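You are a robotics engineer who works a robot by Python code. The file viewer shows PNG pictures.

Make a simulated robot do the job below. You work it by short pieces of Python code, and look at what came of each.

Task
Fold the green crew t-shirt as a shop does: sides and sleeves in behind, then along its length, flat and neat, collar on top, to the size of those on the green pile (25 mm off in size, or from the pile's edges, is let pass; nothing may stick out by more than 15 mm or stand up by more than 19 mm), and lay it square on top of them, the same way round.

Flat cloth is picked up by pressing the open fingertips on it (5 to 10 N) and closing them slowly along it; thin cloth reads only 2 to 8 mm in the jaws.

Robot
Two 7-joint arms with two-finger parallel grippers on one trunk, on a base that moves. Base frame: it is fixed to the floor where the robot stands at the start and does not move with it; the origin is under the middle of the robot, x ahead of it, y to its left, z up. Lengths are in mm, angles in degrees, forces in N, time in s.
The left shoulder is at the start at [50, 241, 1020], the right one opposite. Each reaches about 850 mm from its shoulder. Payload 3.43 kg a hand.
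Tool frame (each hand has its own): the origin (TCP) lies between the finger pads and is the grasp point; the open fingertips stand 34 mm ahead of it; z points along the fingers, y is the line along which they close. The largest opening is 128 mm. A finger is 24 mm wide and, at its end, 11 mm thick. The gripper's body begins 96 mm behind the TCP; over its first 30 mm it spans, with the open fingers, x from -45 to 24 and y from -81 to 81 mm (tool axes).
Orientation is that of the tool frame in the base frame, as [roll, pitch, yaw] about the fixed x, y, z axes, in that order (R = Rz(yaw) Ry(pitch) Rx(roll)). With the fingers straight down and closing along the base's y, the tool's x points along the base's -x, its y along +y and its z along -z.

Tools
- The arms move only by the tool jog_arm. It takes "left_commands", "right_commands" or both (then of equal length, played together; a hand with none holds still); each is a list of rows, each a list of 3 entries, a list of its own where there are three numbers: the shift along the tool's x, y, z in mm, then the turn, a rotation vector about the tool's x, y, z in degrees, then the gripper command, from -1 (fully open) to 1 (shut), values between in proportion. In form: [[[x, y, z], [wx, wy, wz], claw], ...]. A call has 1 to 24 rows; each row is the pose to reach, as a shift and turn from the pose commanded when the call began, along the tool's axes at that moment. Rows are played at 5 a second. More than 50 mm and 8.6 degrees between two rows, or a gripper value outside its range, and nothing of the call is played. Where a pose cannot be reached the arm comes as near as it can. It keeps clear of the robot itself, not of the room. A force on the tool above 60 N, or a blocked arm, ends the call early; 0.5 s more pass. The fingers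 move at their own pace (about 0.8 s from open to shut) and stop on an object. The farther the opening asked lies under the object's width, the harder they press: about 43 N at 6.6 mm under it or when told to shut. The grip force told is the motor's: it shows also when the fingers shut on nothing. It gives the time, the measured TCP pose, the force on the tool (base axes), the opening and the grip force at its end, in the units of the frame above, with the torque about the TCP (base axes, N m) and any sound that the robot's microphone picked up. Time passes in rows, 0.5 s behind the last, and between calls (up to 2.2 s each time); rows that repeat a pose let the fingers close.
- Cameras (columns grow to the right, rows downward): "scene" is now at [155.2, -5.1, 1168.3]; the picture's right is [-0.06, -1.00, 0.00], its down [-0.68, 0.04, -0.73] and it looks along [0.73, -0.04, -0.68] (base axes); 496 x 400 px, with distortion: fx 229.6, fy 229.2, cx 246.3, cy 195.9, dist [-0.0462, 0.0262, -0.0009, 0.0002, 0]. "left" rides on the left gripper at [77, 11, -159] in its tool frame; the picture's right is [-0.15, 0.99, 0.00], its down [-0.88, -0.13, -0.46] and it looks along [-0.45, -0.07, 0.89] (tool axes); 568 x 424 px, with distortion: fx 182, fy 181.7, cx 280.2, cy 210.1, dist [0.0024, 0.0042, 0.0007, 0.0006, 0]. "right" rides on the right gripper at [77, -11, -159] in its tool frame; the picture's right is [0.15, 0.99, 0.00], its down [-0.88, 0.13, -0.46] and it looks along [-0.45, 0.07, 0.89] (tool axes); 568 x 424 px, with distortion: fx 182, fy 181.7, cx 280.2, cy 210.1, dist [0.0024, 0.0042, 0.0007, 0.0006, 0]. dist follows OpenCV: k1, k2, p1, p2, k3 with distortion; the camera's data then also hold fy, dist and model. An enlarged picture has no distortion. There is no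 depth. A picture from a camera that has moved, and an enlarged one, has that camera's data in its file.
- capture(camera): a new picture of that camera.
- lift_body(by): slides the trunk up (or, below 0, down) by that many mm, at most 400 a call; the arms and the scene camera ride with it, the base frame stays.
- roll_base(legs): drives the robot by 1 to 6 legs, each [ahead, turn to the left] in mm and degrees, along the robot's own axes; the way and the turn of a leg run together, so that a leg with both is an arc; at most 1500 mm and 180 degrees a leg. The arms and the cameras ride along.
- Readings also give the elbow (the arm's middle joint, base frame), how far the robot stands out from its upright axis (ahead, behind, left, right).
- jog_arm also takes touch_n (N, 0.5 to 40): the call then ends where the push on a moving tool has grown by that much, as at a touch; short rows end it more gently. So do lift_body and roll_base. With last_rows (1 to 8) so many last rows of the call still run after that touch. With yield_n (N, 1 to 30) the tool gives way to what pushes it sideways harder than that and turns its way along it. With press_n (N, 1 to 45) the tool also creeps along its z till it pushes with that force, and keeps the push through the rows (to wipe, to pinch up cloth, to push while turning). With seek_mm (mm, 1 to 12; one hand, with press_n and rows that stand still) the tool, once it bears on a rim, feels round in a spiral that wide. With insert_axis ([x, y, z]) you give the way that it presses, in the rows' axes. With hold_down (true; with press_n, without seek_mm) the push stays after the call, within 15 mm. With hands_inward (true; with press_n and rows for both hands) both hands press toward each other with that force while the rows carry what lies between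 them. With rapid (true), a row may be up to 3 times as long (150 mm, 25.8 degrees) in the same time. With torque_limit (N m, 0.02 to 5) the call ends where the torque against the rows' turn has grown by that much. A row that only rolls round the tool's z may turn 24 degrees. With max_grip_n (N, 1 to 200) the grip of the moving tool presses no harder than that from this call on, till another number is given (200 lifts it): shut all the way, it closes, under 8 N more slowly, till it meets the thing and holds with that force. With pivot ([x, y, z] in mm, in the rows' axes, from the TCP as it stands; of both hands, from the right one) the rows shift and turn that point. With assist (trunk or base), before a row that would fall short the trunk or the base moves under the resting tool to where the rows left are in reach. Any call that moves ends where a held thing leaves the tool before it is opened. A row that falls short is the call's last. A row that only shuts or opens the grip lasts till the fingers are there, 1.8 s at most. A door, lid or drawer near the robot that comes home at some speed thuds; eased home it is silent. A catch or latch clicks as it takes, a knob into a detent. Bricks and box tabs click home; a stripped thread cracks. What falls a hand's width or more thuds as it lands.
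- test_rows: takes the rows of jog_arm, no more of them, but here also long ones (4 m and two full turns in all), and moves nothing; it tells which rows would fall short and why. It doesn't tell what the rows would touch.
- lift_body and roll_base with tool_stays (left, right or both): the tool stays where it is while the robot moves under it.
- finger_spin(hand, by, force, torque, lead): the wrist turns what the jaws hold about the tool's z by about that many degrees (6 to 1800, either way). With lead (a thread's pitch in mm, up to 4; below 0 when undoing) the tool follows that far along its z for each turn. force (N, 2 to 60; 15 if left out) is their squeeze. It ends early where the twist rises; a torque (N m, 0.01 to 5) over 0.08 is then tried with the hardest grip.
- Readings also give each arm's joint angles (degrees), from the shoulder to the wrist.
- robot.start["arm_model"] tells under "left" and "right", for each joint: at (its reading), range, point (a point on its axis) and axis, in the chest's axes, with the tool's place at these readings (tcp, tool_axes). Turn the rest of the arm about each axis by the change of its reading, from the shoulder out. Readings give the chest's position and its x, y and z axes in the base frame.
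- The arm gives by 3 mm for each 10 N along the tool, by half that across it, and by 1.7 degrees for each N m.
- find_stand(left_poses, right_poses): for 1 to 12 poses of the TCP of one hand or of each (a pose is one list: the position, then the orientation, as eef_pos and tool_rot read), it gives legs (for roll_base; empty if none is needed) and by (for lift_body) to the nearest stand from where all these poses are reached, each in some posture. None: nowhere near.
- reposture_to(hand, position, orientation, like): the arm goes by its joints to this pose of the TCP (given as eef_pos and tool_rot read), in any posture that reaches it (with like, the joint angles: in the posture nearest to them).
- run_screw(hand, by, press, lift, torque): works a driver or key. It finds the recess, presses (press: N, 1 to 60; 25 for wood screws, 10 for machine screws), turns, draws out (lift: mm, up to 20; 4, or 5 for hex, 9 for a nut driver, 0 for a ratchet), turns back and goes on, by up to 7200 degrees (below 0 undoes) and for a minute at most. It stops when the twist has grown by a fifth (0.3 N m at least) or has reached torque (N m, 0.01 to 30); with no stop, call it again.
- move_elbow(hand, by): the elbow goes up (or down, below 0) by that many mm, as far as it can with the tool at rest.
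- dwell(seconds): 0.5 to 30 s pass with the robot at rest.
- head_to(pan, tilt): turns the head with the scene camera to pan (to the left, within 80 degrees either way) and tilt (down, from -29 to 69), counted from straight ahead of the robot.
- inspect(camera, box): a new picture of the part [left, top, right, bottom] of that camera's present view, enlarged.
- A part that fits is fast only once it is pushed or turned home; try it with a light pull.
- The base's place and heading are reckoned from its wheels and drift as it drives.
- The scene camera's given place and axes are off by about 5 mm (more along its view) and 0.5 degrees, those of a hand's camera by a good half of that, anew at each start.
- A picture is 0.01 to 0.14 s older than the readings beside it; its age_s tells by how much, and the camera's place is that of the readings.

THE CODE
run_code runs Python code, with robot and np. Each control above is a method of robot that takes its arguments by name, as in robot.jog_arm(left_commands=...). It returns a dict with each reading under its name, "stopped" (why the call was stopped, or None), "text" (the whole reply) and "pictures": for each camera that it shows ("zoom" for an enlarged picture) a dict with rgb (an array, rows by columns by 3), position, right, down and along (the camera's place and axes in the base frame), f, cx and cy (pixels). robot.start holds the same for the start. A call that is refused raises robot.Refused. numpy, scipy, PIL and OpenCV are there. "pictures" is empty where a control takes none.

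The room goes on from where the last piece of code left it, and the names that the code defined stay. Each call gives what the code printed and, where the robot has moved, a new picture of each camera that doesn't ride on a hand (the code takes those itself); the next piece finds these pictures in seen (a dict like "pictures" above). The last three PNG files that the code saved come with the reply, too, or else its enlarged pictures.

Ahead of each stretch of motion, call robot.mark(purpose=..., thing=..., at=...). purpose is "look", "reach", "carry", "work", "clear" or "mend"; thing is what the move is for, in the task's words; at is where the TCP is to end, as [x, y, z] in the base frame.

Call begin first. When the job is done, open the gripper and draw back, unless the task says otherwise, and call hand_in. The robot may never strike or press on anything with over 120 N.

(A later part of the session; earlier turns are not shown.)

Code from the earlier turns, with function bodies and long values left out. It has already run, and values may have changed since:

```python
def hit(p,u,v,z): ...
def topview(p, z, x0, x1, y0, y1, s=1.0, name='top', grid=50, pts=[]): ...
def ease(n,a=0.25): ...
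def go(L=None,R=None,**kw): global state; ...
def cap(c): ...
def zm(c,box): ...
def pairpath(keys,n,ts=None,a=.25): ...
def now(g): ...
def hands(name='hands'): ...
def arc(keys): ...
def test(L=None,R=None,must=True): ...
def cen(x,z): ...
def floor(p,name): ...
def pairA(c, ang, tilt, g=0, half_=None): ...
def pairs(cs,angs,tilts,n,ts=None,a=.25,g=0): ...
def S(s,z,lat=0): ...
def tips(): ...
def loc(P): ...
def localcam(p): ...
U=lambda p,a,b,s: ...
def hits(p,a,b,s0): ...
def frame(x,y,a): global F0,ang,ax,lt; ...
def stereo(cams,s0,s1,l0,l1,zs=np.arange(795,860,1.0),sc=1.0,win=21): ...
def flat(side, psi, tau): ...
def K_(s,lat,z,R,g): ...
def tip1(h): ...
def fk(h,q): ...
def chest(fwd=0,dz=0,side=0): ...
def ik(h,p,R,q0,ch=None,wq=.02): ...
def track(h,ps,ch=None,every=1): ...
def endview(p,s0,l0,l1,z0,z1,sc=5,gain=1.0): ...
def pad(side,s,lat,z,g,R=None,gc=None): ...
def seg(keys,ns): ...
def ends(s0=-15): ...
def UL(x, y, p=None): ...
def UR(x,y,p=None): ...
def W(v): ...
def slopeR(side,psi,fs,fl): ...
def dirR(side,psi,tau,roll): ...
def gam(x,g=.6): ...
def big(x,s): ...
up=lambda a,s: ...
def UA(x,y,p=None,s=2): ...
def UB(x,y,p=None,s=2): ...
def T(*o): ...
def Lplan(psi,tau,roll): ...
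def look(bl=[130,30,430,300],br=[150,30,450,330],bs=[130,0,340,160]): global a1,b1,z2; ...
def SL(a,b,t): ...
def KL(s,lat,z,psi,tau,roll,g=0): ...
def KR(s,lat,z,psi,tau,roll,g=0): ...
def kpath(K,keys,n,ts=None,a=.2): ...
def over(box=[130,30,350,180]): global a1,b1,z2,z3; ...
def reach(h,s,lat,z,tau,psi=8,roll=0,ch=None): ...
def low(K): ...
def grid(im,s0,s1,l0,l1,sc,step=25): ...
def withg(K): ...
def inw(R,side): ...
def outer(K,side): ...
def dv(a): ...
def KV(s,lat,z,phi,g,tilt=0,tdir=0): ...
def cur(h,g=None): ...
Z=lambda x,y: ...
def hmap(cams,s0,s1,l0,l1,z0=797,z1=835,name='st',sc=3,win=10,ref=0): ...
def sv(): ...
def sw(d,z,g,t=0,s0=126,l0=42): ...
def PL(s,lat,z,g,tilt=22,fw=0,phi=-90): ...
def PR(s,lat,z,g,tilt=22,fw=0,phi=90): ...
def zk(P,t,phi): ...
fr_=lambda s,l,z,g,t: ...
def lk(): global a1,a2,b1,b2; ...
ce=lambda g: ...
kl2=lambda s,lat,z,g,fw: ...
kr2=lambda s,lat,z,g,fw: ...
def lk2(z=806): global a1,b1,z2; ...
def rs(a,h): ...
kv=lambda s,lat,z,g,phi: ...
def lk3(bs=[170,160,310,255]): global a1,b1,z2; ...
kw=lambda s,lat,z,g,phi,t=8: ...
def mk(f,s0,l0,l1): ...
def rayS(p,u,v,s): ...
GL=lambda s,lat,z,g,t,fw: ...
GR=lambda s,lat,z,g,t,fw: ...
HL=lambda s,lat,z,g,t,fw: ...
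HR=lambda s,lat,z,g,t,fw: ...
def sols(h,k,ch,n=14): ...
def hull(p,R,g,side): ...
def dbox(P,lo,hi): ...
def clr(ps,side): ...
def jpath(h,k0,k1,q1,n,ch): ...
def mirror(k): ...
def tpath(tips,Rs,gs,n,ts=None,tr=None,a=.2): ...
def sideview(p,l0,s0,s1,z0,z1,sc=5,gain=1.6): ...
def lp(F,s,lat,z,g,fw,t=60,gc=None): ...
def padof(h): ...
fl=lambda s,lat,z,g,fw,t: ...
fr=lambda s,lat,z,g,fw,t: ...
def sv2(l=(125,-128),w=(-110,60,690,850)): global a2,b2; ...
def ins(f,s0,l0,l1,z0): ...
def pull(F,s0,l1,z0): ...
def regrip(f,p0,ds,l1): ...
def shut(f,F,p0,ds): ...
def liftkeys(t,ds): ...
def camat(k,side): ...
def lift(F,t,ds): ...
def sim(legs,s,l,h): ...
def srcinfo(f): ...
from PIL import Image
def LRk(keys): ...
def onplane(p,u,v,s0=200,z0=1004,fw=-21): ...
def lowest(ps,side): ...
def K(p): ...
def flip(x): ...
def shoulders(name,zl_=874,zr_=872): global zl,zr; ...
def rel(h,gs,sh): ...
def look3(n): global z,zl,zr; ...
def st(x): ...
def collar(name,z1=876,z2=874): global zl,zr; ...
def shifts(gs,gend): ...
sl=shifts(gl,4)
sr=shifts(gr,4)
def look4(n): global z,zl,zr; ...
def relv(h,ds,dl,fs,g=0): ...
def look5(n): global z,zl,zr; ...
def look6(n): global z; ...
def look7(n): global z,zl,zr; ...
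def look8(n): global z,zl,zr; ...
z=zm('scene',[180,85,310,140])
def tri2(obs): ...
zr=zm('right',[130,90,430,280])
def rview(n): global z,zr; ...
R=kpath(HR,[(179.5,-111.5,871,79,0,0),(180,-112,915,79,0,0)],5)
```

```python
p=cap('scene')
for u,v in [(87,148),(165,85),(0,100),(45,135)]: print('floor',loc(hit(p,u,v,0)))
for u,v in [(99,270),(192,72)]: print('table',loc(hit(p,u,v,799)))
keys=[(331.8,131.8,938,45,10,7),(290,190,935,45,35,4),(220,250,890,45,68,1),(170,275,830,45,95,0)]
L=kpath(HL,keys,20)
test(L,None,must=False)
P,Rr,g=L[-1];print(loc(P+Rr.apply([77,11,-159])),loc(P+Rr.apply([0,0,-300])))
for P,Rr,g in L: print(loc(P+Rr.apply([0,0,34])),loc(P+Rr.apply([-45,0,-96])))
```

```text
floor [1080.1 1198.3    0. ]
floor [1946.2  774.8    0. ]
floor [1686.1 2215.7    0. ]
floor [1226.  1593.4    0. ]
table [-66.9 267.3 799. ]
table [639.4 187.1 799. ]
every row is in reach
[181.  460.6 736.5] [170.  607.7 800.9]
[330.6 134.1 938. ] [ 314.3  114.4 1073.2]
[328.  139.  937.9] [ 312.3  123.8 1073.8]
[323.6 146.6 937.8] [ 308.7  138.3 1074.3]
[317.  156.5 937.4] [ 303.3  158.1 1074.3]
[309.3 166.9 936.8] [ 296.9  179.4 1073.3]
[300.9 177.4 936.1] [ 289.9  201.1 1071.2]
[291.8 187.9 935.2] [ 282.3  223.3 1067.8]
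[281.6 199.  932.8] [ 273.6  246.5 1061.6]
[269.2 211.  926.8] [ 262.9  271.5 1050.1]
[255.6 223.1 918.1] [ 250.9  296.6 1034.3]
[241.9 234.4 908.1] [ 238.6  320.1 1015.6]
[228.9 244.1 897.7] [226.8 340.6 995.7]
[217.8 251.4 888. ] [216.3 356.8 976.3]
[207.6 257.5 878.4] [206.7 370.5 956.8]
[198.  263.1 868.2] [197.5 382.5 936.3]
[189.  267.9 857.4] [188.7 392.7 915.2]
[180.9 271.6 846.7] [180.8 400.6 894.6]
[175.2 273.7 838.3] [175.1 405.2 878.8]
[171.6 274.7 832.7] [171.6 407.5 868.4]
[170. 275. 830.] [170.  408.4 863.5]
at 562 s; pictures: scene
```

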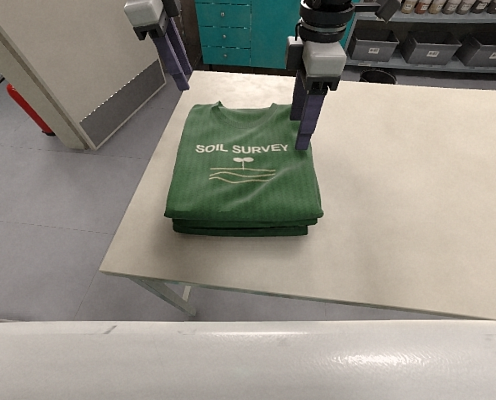

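```python
L=kpath(HL,[(331.8,131.8,938,45,10,7),(250,165,930,75,38,3),(160,190,902,100,70,0)],12)
R=kpath(HR,[(180,-112,915,79,0,0),(170,-155,918,90,35,0),(160,-190,902,100,70,0)],12)
test(L,R)
for Q,yy in ((L,11),(R,-11)):
    P,Rr,g=Q[-1];print(loc(P+Rr.apply([77,yy,-159])))
robot.mark(purpose='look',thing='height of the folded green t-shirt',at=[float(x) for x in L[-1][0]])
r=go(L,R)
a,b=hands('c4_h3')
```

```text
every row is in reach
[171.  397.7 895.7]
[ 171.  -397.7  895.7]
t 564.5 stopped None
left [1671.8, 97.3, 913.4] [179.4, 70.2, 8.7] F [-2.5, 3.8, 2.1] open 98.8 0.1 q [85.2, 63.3, -101.0, 79.6, -15.1, 69.5, 80.2] elb [1908.0, 423.0, 1073.0]
right [1233.6, 27.1, 914.2] [-179.4, 69.9, -170.1] F [-2.7, 1.1, 0.5] open 99.8 0.0 q [88.1, 62.5, -104.8, 80.0, -13.6, 68.7, 79.4] elb [905.0, 258.0, 1079.0]
{"left joints allow a turn about the tool's z of": [270.0, -110.0], "right joints allow a turn about the tool's z of": [110.0, -270.0], 'trunk travel left (down, up)': [-261.0, 140.0], 'robot x, y, heading': [1370.4, 547.6, -81.1], 'stands out': [560.0, 280.0, 570.0, 570.0], 'chest position': [1372.4, 545.8, 1089.7], 'head pan, tilt': [-0.1, 54.9], 'stops so far': 1}
at 565 s; pictures: scene, c4_h3.png
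```

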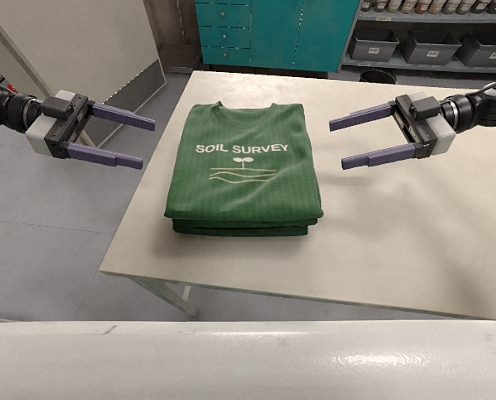

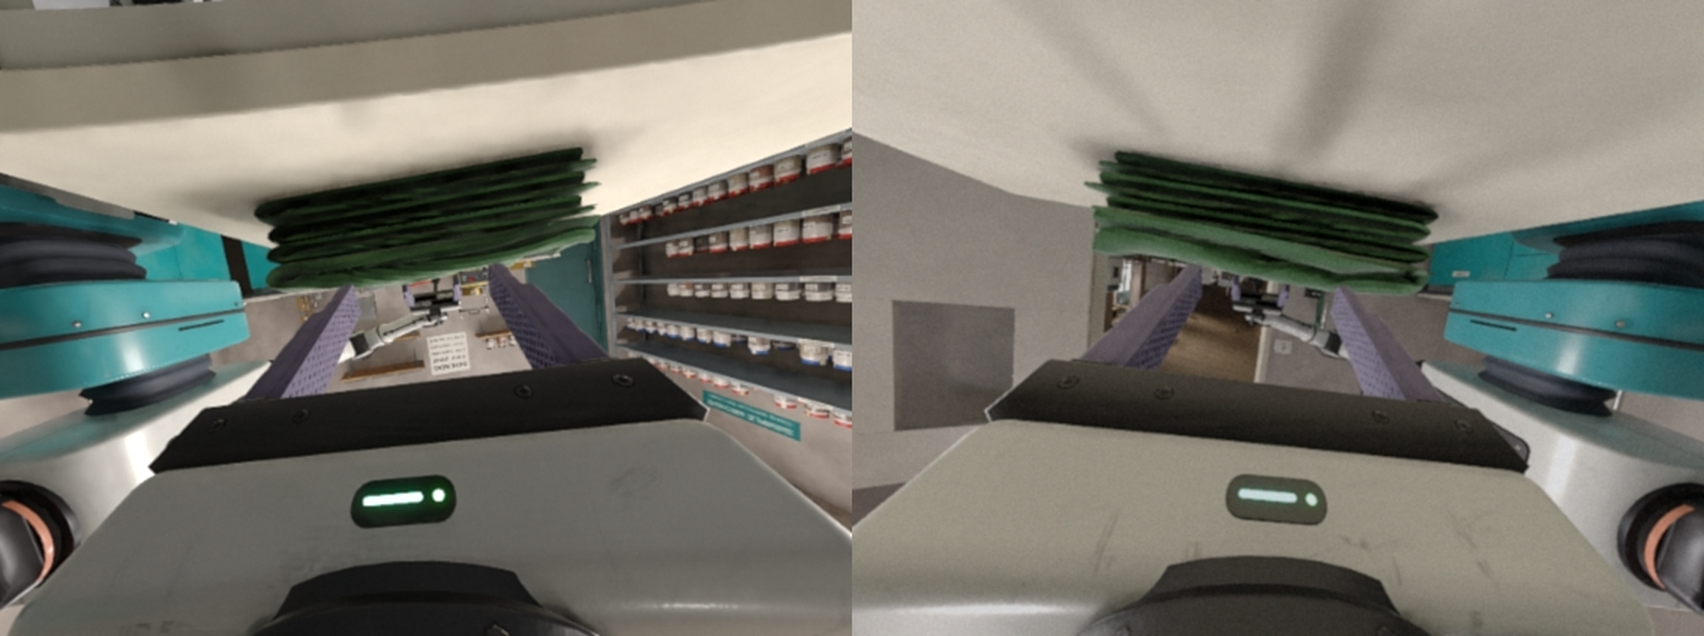

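```python
def sides(n):
    global sl,sr
    sl=[zm('left',[160,90,290,210]),zm('left',[280,80,410,200])]
    sr=[zm('right',[270,90,400,210]),zm('right',[150,80,280,200])]
    for nm,pp,l0 in (('L',sl,125),('R',sr,-130)):
        a=sideview(pp[0],l0,-20,185,825,915,7,1.8);b=sideview(pp[1],l0,165,370,825,915,7,1.8)
        Image.fromarray(np.vstack([a,b])).save('c4_s%s%d.png'%(nm,n))
    print(loc(sl[0]['position']),loc(sr[0]['position']))
sides(1)
z=zm('scene',[140,70,350,250])
Image.fromarray(np.array(big(gam(z['rgb'],0.65),2.3))).save('c4_z5.png')
```

```text
[169.6 396.5 895.8] [ 171.3 -398.3  895.9]
at 565 s; pictures: c4_sL1.png, c4_sR1.png, c4_z5.png
```

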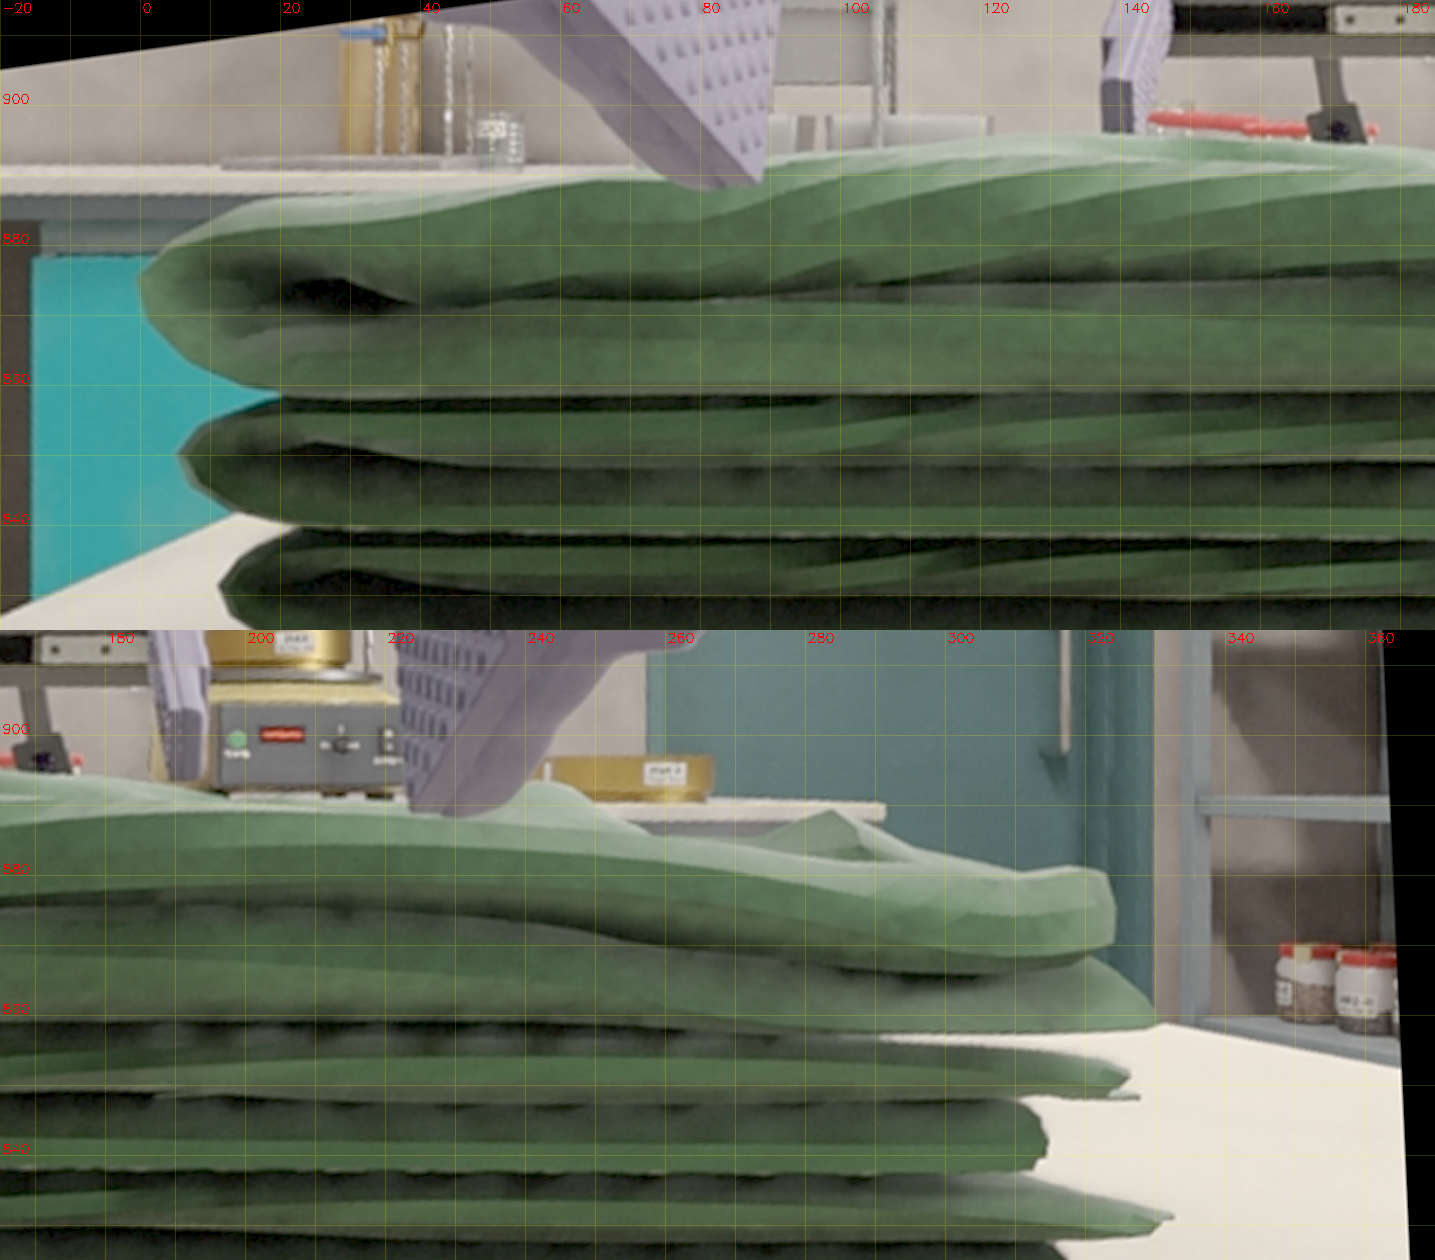

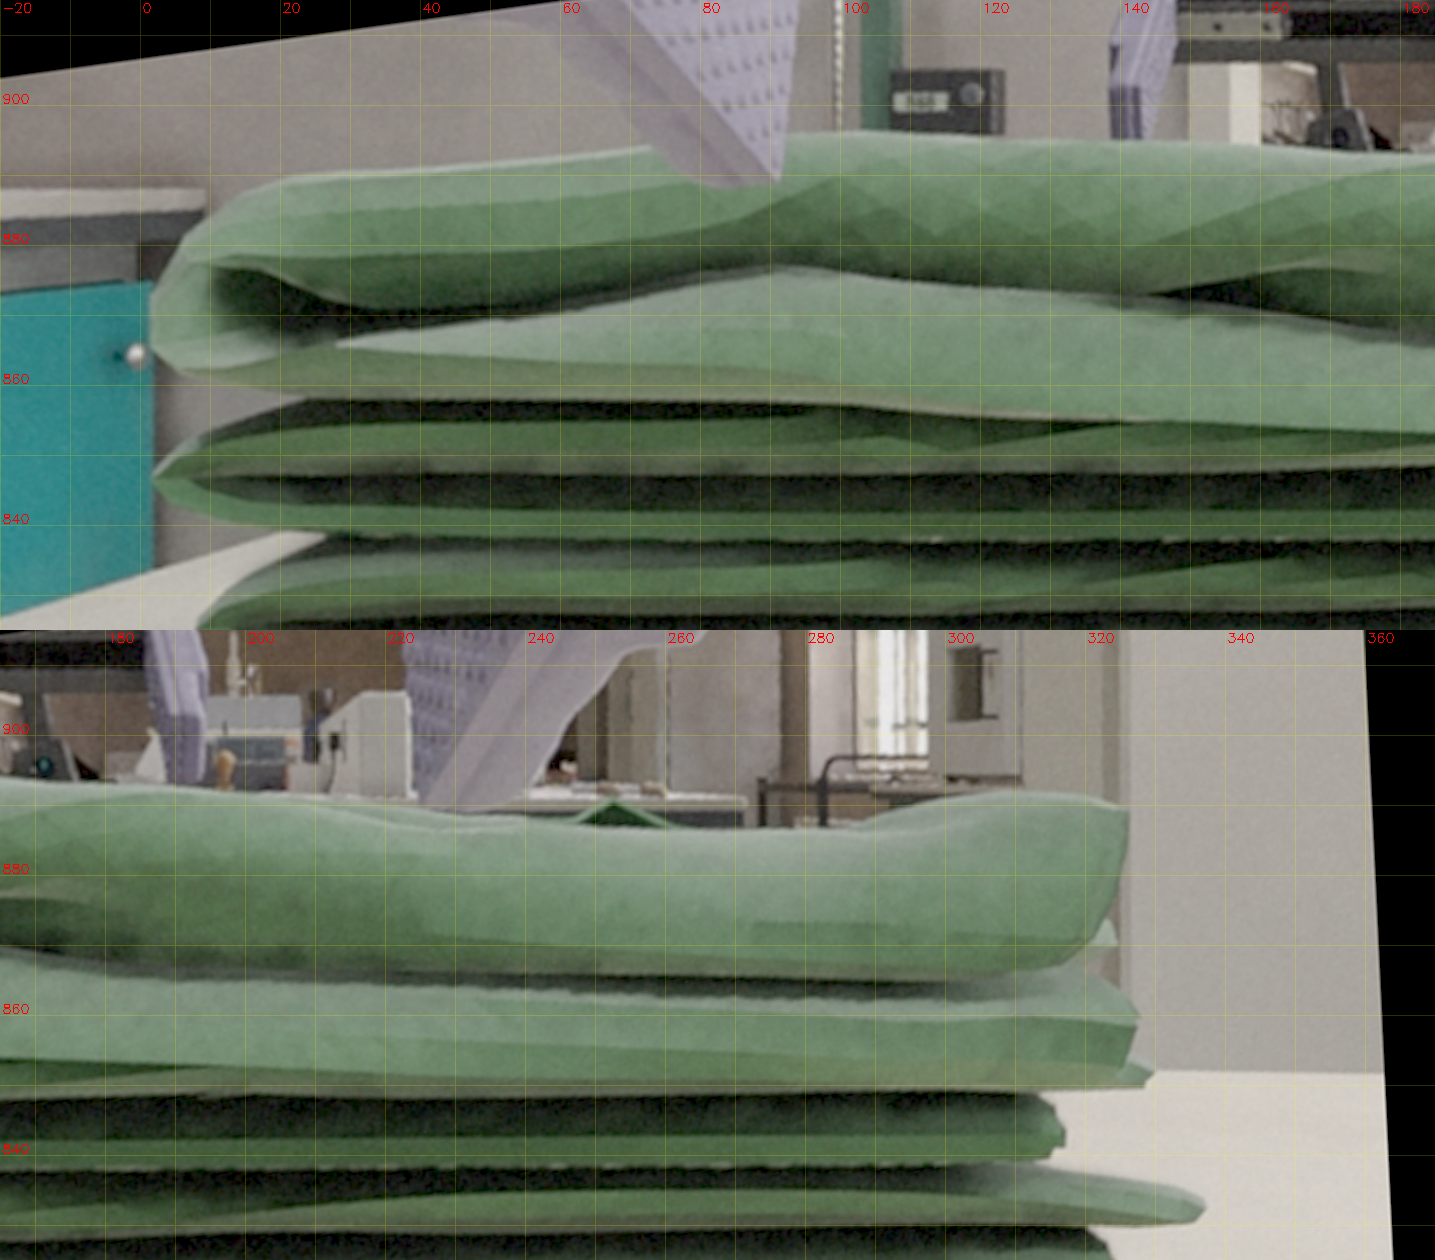

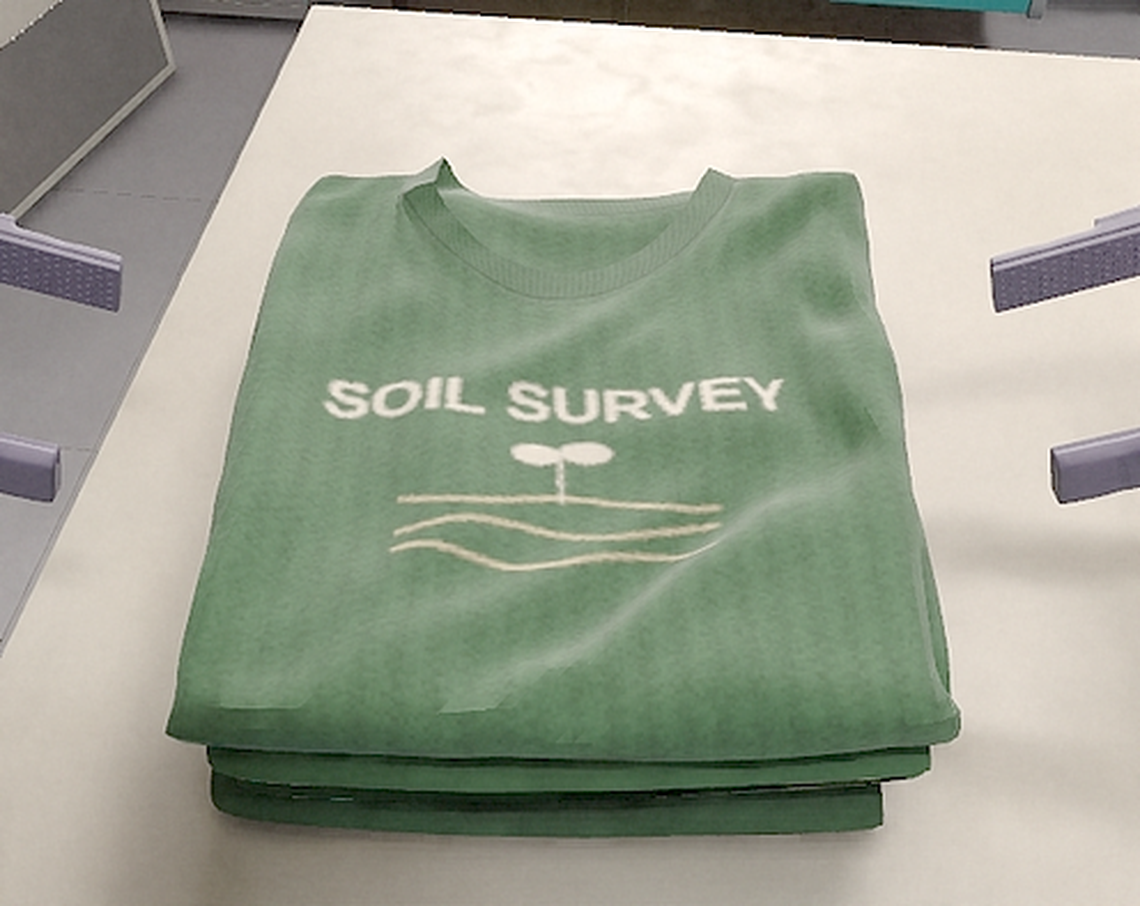

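```python
R=kpath(HR,[(160,-190,902,100,70,0),(135,-155,918,65,35,0),(104,-124,912,34,6,0),(100,-122,878,32,3,0)],14,ts=[0,.4,.8,1])
test(None,R)
robot.mark(purpose='work',thing='pat down the right side fold of the green t-shirt',at=[float(x) for x in HR(100,-122,868,32,3,0)[0]])
r=go(None,R)
r=go(None,[HR(100,-122,zz,32,3,0) for zz in (874,871,868,866,864,862)],touch_n=8)
print(tip1('right'))
def lsil(n):
    p=zm('left',[215,125,345,215])
    a=sideview(p,-122,-20,360,860,915,4,1.8)
    Image.fromarray(a).resize((1520,440),Image.BICUBIC).save('c4_sil%d.png'%n)
rview(3);lsil(3)
```

```text
every row is in reach
t 567.6 stopped None
left [1671.8, 97.3, 913.2] [179.5, 70.1, 8.7] F [-1.2, 3.3, 0.9] open 98.8 0.1 q [85.3, 63.3, -101.1, 79.6, -15.2, 69.6, 80.3] elb [1908.0, 423.0, 1073.0]
right [1320.8, 102.1, 911.8] [179.8, 2.9, -171.1] F [-0.5, 0.9, 1.8] open 31.8 0.0 q [126.3, 28.7, -124.7, 105.8, -60.3, 66.5, 151.6] elb [1046.0, 208.0, 1246.0]
{"right joints allow a turn about the tool's z of": [30.0, -330.0], 'trunk travel left (down, up)': [-261.0, 140.0], 'robot x, y, heading': [1370.4, 547.6, -81.1], 'stands out': [560.0, 280.0, 570.0, 440.0], 'chest position': [1372.5, 545.8, 1089.4], 'head pan, tilt': [-0.1, 54.9], 'stops so far': 1}
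t 569.5 stopped stopped in row 6 (right hand): the force on the tool changed by as much as was asked; the commanded pose now lies on the row's line, as far along as the tool got
left [1671.7, 97.6, 913.5] [179.4, 70.1, 8.7] F [-2.4, 3.7, 0.6] open 98.8 0.1 q [85.4, 63.3, -101.0, 79.6, -15.2, 69.6, 80.3] elb [1908.0, 423.0, 1072.0]
right [1321.2, 102.0, 903.6] [-179.5, 3.0, -170.5] F [-0.9, 0.9, 3.8] open 31.8 0.0 q [126.3, 28.2, -125.9, 106.5, -61.1, 64.6, 151.6] elb [1048.0, 207.0, 1246.0]
{"right joints allow a turn about the tool's z of": [30.0, -330.0], 'trunk travel left (down, up)': [-262.0, 139.0], 'robot x, y, heading': [1370.4, 547.6, -81.1], 'stands out': [560.0, 280.0, 570.0, 440.0], 'chest position': [1372.4, 546.1, 1088.8], 'head pan, tilt': [-0.1, 54.9], 'stops so far': 1, 'stopped in row 6 (right hand)': "the force on the tool changed by as much as was asked; the commanded pose now lies on the row's line, as far along as the tool got"}
[ 100.3 -121.6  869.6]
at 569 s; pictures: scene, c4_v3.png, c4_r3.png, c4_sil3.png
```

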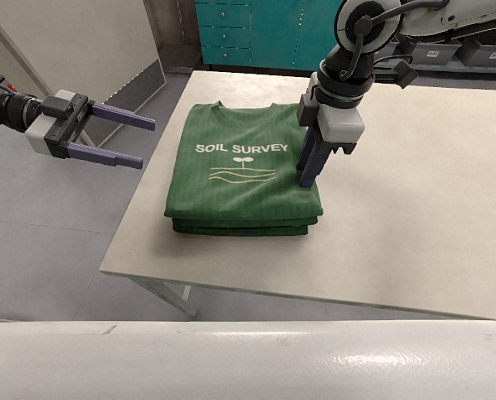

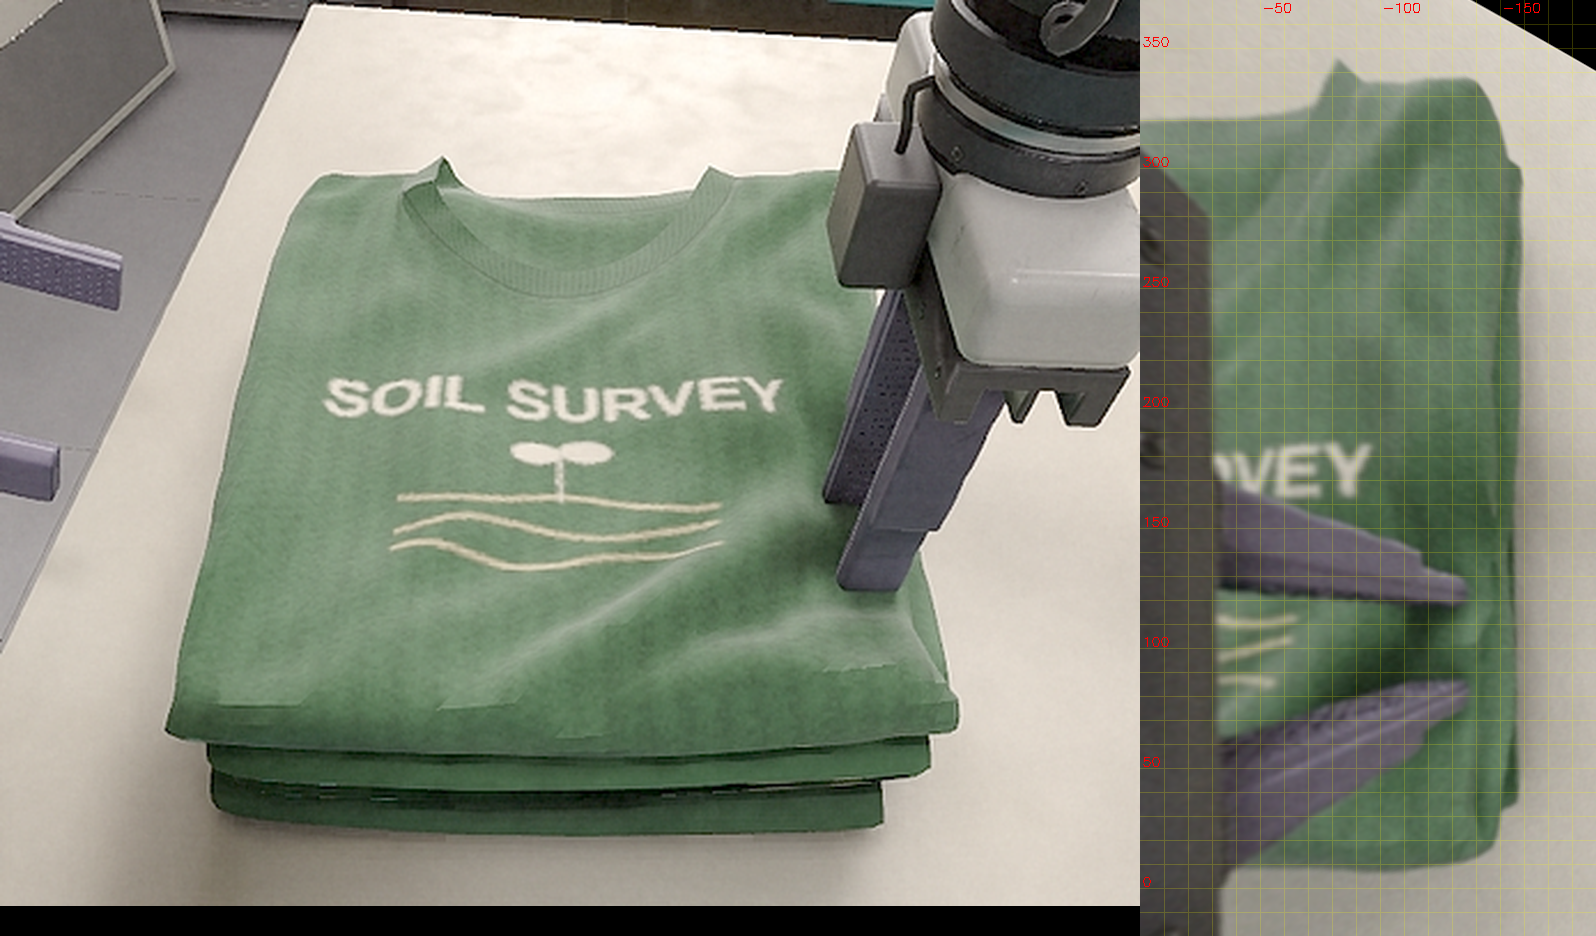

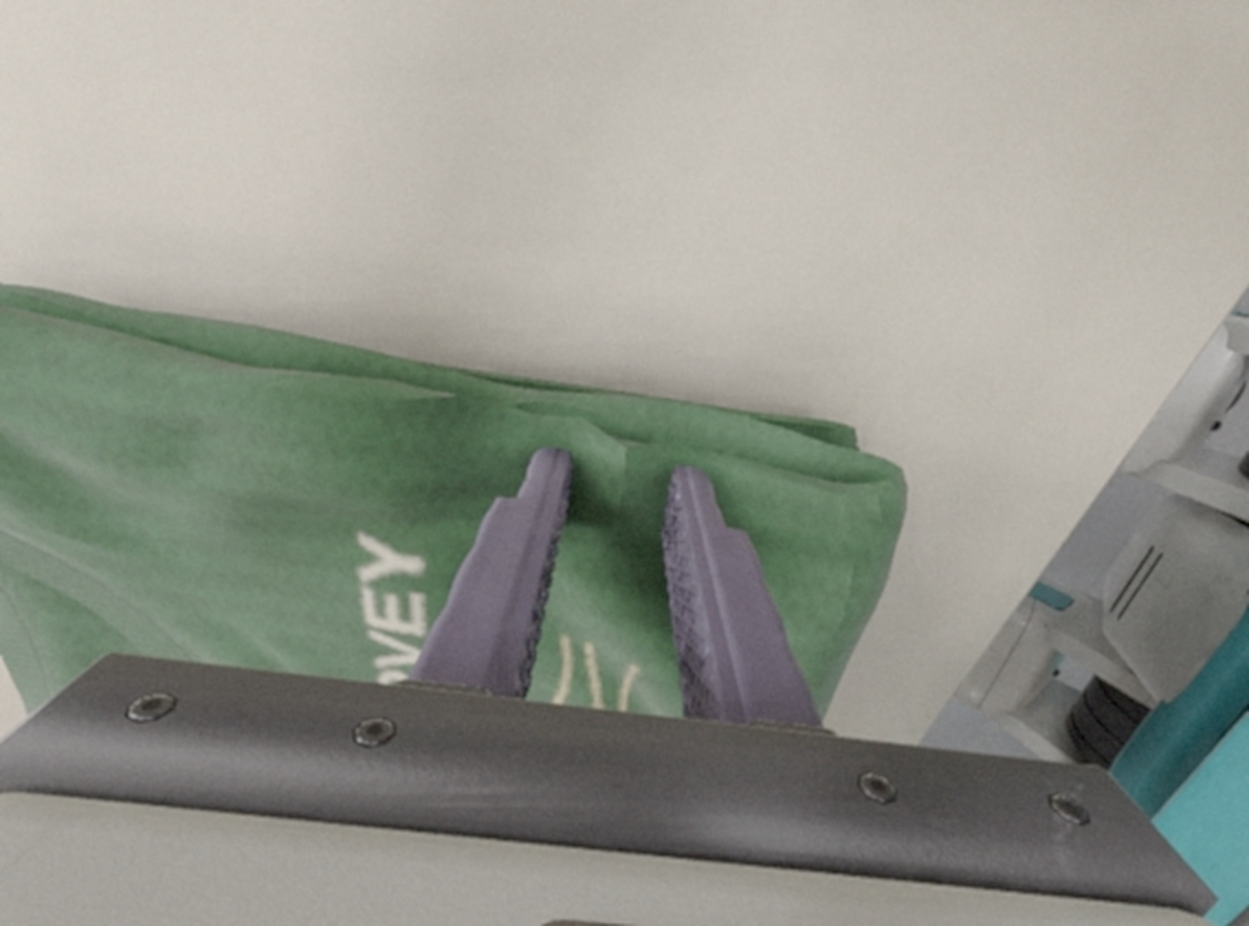

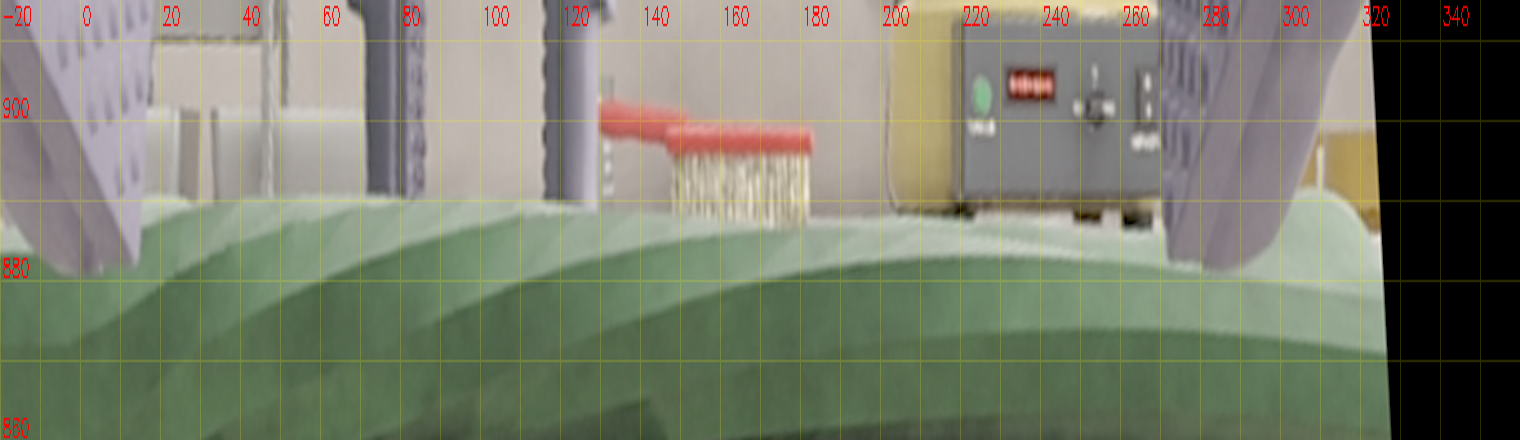

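```python
robot.mark(purpose='clear',thing='green t-shirt',at=[float(x) for x in HR(100,-122,910,32,3,0)[0]])
r=go(None,kpath(HR,[(100,-122,869,32,3,0),(100,-122,910,32,3,0)],5))
rview(4);lsil(4)
```

```text
t 570.8 stopped None
left [1671.8, 97.3, 913.3] [179.5, 70.1, 8.7] F [-2.4, 3.7, 0.4] open 98.8 0.1 q [85.4, 63.3, -101.1, 79.6, -15.2, 69.6, 80.3] elb [1908.0, 423.0, 1072.0]
right [1320.2, 101.8, 942.6] [179.5, 3.0, -171.0] F [0.1, -0.5, -0.6] open 31.8 0.1 q [129.3, 29.0, -123.2, 104.1, -56.6, 70.4, 149.6] elb [1044.0, 217.0, 1257.0]
{"right joints allow a turn about the tool's z of": [40.0, -330.0], 'trunk travel left (down, up)': [-262.0, 139.0], 'robot x, y, heading': [1370.4, 547.6, -81.1], 'stands out': [560.0, 280.0, 570.0, 450.0], 'chest position': [1372.4, 545.8, 1088.9], 'head pan, tilt': [-0.1, 54.9], 'stops so far': 1}
at 571 s; pictures: scene, c4_v4.png, c4_r4.png, c4_sil4.png
```

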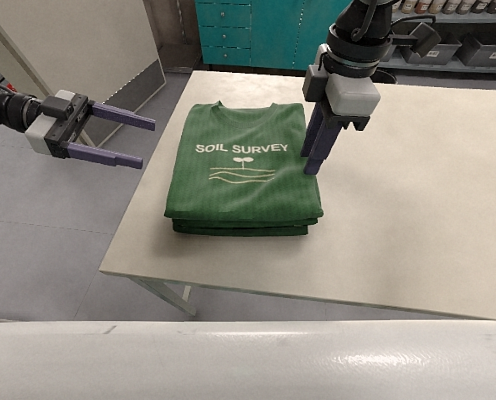

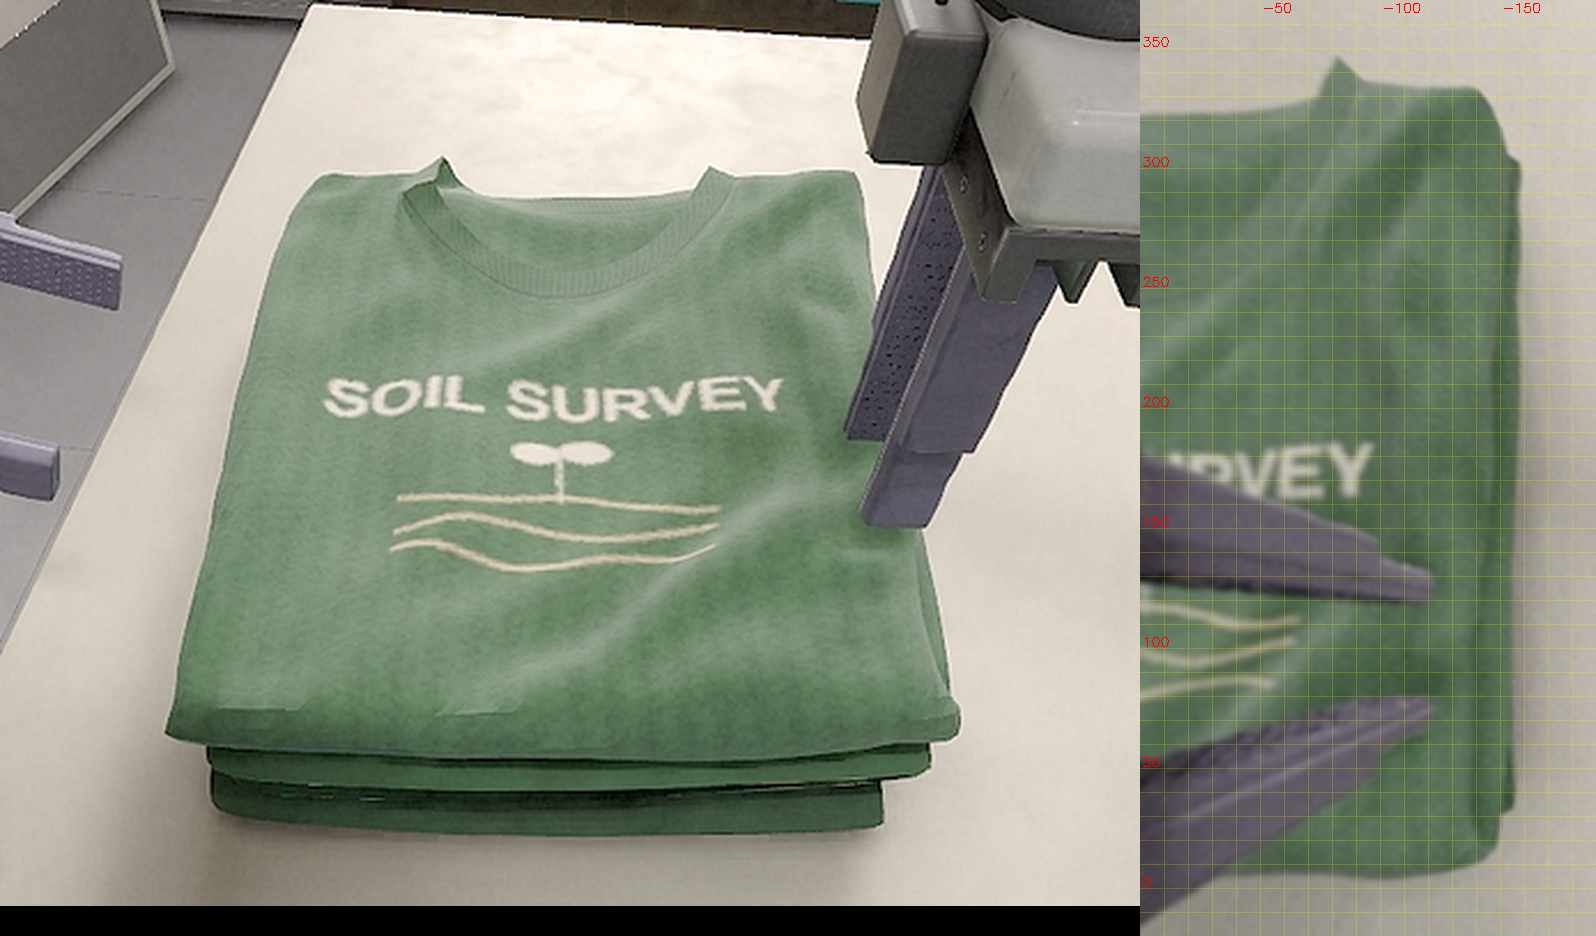

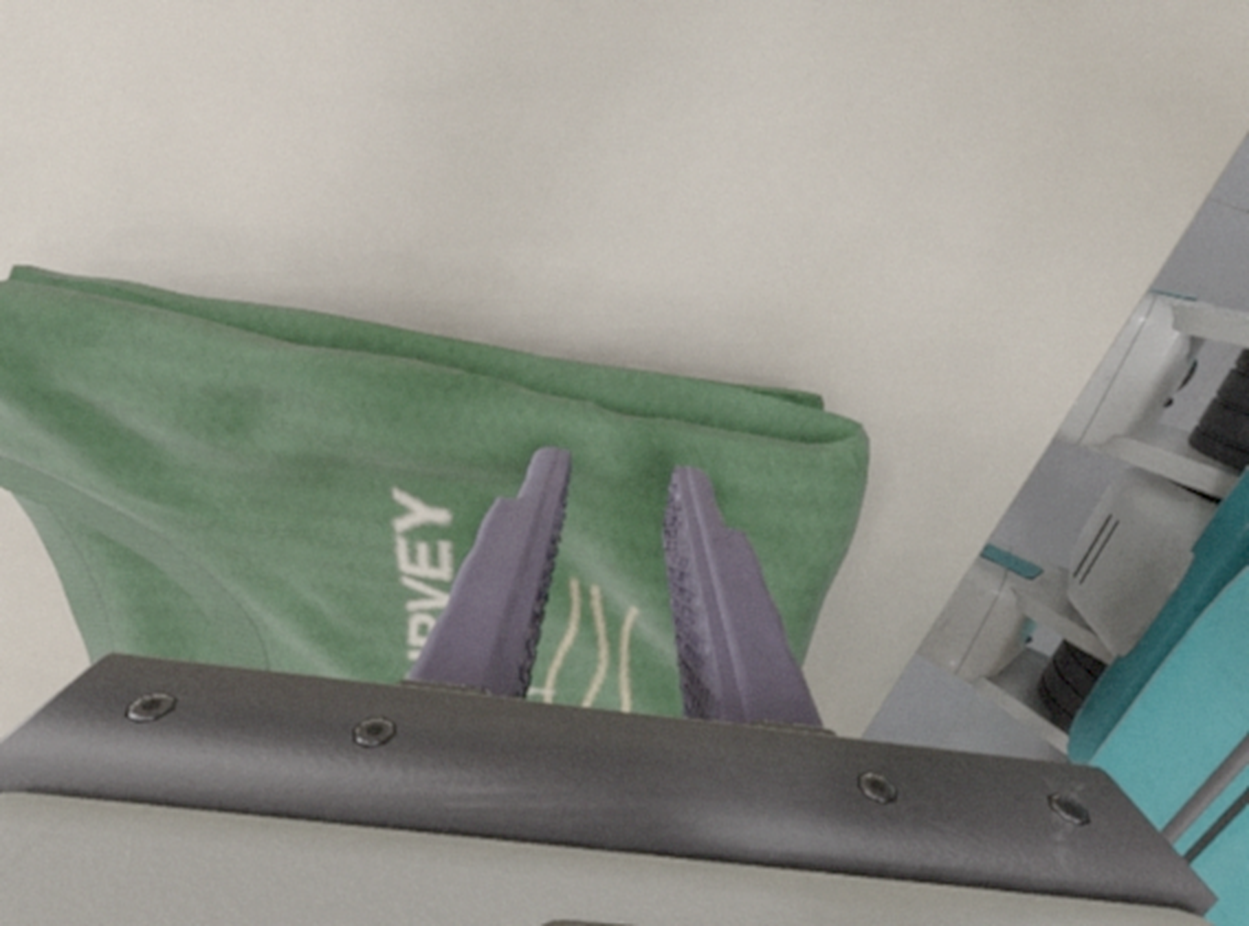

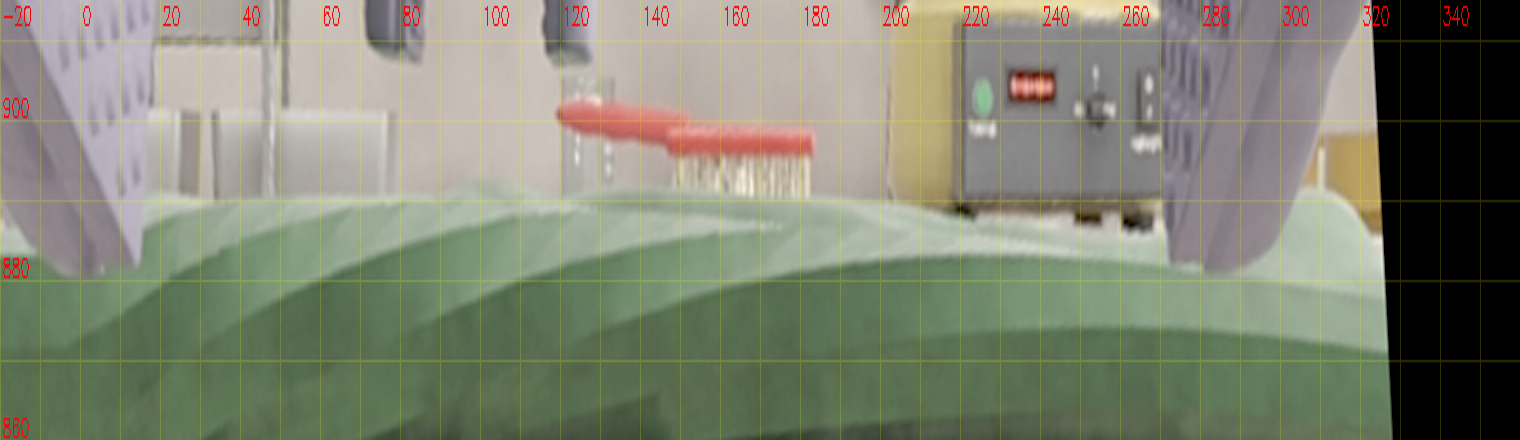

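```python
def pat(h,s0,l0,s1,l1,fw=0,g=32,zh=910,n=9):
    Hh=HL if h=='left' else HR
    P=kpath(Hh,[(s0,l0,zh,g,3,fw if s0>280 else 0),((s0+s1*3)/4,(l0+3*l1)/4,zh-1,g,3,fw),(s1,l1,zh-12,g,3,fw),(s1,l1,877,g,3,fw)],n)
    D=[Hh(s1,l1,zz,g,3,fw) for zz in (873,870,867,865,863,861)]
    a=lambda X:(X,None) if h=='left' else (None,X)
    test(*a(P+D))
    robot.mark(purpose='work',thing='pat down the %s side fold of the green t-shirt'%h,at=[float(x) for x in Hh(s1,l1,868,g,3,fw)[0]])
    go(*a(P)); go(*a(D),touch_n=8); t=tip1(h);print(t)
    go(*a(kpath(Hh,[(s1,l1,t[2],g,3,fw),(s1,l1,zh,g,3,fw)],4)))
pat('right',100,-122,168,-125)
lsil(5)
pat('right',168,-125,288,-124,fw=2,n=10)
rview(6);lsil(6)
```

```text
every row is in reach
t 573.0 stopped None
left [1671.7, 97.3, 913.3] [179.5, 70.1, 8.7] F [-2.4, 3.8, 0.5] open 98.8 0.0 q [85.4, 63.3, -101.1, 79.6, -15.2, 69.6, 80.3] elb [1908.0, 423.0, 1072.0]
right [1329.1, 33.7, 910.8] [180.0, 3.0, -171.0] F [0.3, 0.0, 2.1] open 31.8 0.1 q [120.4, 24.0, -123.8, 88.6, -58.5, 70.3, 141.1] elb [1073.0, 188.0, 1226.0]
{"right joints allow a turn about the tool's z of": [40.0, -320.0], 'trunk travel left (down, up)': [-262.0, 139.0], 'robot x, y, heading': [1370.4, 547.6, -81.1], 'stands out': [560.0, 280.0, 570.0, 420.0], 'chest position': [1372.4, 545.9, 1088.9], 'head pan, tilt': [-0.1, 54.9], 'stops so far': 1}
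t 574.7 stopped stopped in row 6 (right hand): the force on the tool changed by as much as was asked; the commanded pose now lies on the row's line, as far along as the tool got
left [1671.7, 97.5, 913.3] [179.5, 70.1, 8.7] F [-1.6, 3.8, 0.6] open 98.8 0.1 q [85.4, 63.3, -101.1, 79.6, -15.2, 69.6, 80.3] elb [1908.0, 423.0, 1072.0]
right [1328.8, 34.2, 903.6] [-179.9, 3.0, -171.0] F [-0.1, -0.1, 3.7] open 31.6 0.0 q [119.8, 24.1, -124.1, 89.0, -59.2, 69.5, 141.4] elb [1073.0, 187.0, 1223.0]
{"right joints allow a turn about the tool's z of": [40.0, -320.0], 'trunk travel left (down, up)': [-260.0, 141.0], 'robot x, y, heading': [1370.4, 547.6, -81.1], 'stands out': [560.0, 280.0, 570.0, 420.0], 'chest position': [1372.4, 546.1, 1088.9], 'head pan, tilt': [-0.1, 54.9], 'stops so far': 1, 'stopped in row 6 (right hand)': "the force on the tool changed by as much as was asked; the commanded pose now lies on the row's line, as far along as the tool got"}
[ 168.2 -124.8  869.6]
t 575.9 stopped None
left [1671.8, 97.3, 913.3] [179.5, 70.1, 8.7] F [-1.5, 3.9, 0.5] open 98.8 0.0 q [85.4, 63.3, -101.1, 79.6, -15.2, 69.6, 80.3] elb [1908.0, 423.0, 1072.0]
right [1327.8, 35.1, 942.6] [180.0, 3.0, -171.0] F [-0.8, 0.4, -0.1] open 31.8 0.0 q [123.1, 24.5, -122.0, 87.6, -56.6, 74.2, 140.4] elb [1070.0, 196.0, 1238.0]
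{"right joints allow a turn about the tool's z of": [40.0, -320.0], 'trunk travel left (down, up)': [-260.0, 141.0], 'robot x, y, heading': [1370.4, 547.6, -81.1], 'stands out': [560.0, 280.0, 570.0, 430.0], 'chest position': [1372.4, 545.8, 1088.9], 'head pan, tilt': [-0.1, 54.9], 'stops so far': 1}
every row is in reach
t 578.4 stopped None
left [1671.7, 97.4, 913.2] [179.5, 70.1, 8.7] F [-0.6, 3.5, 1.6] open 98.8 0.0 q [85.4, 63.3, -101.1, 79.6, -15.2, 69.6, 80.3] elb [1908.0, 423.0, 1072.0]
right [1349.1, -82.9, 911.3] [-178.1, 3.1, -170.5] F [0.1, -0.2, 0.5] open 31.8 0.0 q [107.9, 10.0, -120.3, 48.6, -57.1, 79.6, 121.2] elb [1153.0, 160.0, 1174.0]
{"right joints allow a turn about the tool's z of": [60.0, -290.0], 'trunk travel left (down, up)': [-260.0, 141.0], 'robot x, y, heading': [1370.4, 547.6, -81.1], 'stands out': [680.0, 280.0, 570.0, 350.0], 'chest position': [1372.4, 545.9, 1088.9], 'head pan, tilt': [-0.1, 54.9], 'stops so far': 1}
t 580.1 stopped stopped in row 6 (right hand): the force on the tool changed by as much as was asked; the commanded pose now lies on the row's line, as far along as the tool got
left [1671.7, 97.5, 913.3] [179.5, 70.1, 8.7] F [-1.3, 4.0, 0.7] open 98.8 0.2 q [85.4, 63.3, -101.1, 79.6, -15.2, 69.6, 80.3] elb [1908.0, 423.0, 1072.0]
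right [1349.0, -82.6, 903.7] [-177.8, 3.1, -170.8] F [0.0, -0.4, 3.1] open 31.6 0.0 q [107.5, 10.4, -120.5, 49.7, -57.6, 78.3, 122.0] elb [1150.0, 159.0, 1172.0]
{"right joints allow a turn about the tool's z of": [50.0, -290.0], 'trunk travel left (down, up)': [-260.0, 141.0], 'robot x, y, heading': [1370.4, 547.6, -81.1], 'stands out': [680.0, 280.0, 570.0, 360.0], 'chest position': [1372.4, 546.1, 1088.8], 'head pan, tilt': [-0.1, 54.9], 'stops so far': 1, 'stopped in row 6 (right hand)': "the force on the tool changed by as much as was asked; the commanded pose now lies on the row's line, as far along as the tool got"}
[ 288.  -123.3  869.8]
t 581.2 stopped None
left [1671.8, 97.3, 913.3] [179.5, 70.1, 8.7] F [-1.4, 4.1, 0.7] open 98.8 0.1 q [85.4, 63.3, -101.1, 79.6, -15.2, 69.6, 80.3] elb [1908.0, 423.0, 1072.0]
right [1348.0, -82.4, 942.6] [-177.8, 3.1, -170.8] F [-1.1, -0.5, 0.6] open 31.8 0.0 q [110.5, 10.0, -119.2, 47.7, -56.6, 82.7, 121.2] elb [1152.0, 164.0, 1188.0]
{"right joints allow a turn about the tool's z of": [60.0, -290.0], 'trunk travel left (down, up)': [-260.0, 141.0], 'robot x, y, heading': [1370.4, 547.6, -81.1], 'stands out': [680.0, 280.0, 570.0, 350.0], 'chest position': [1372.4, 545.8, 1088.9], 'head pan, tilt': [-0.1, 54.9], 'stops so far': 1}
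at 581 s; pictures: scene, c4_v6.png, c4_r6.png, c4_sil6.png
```

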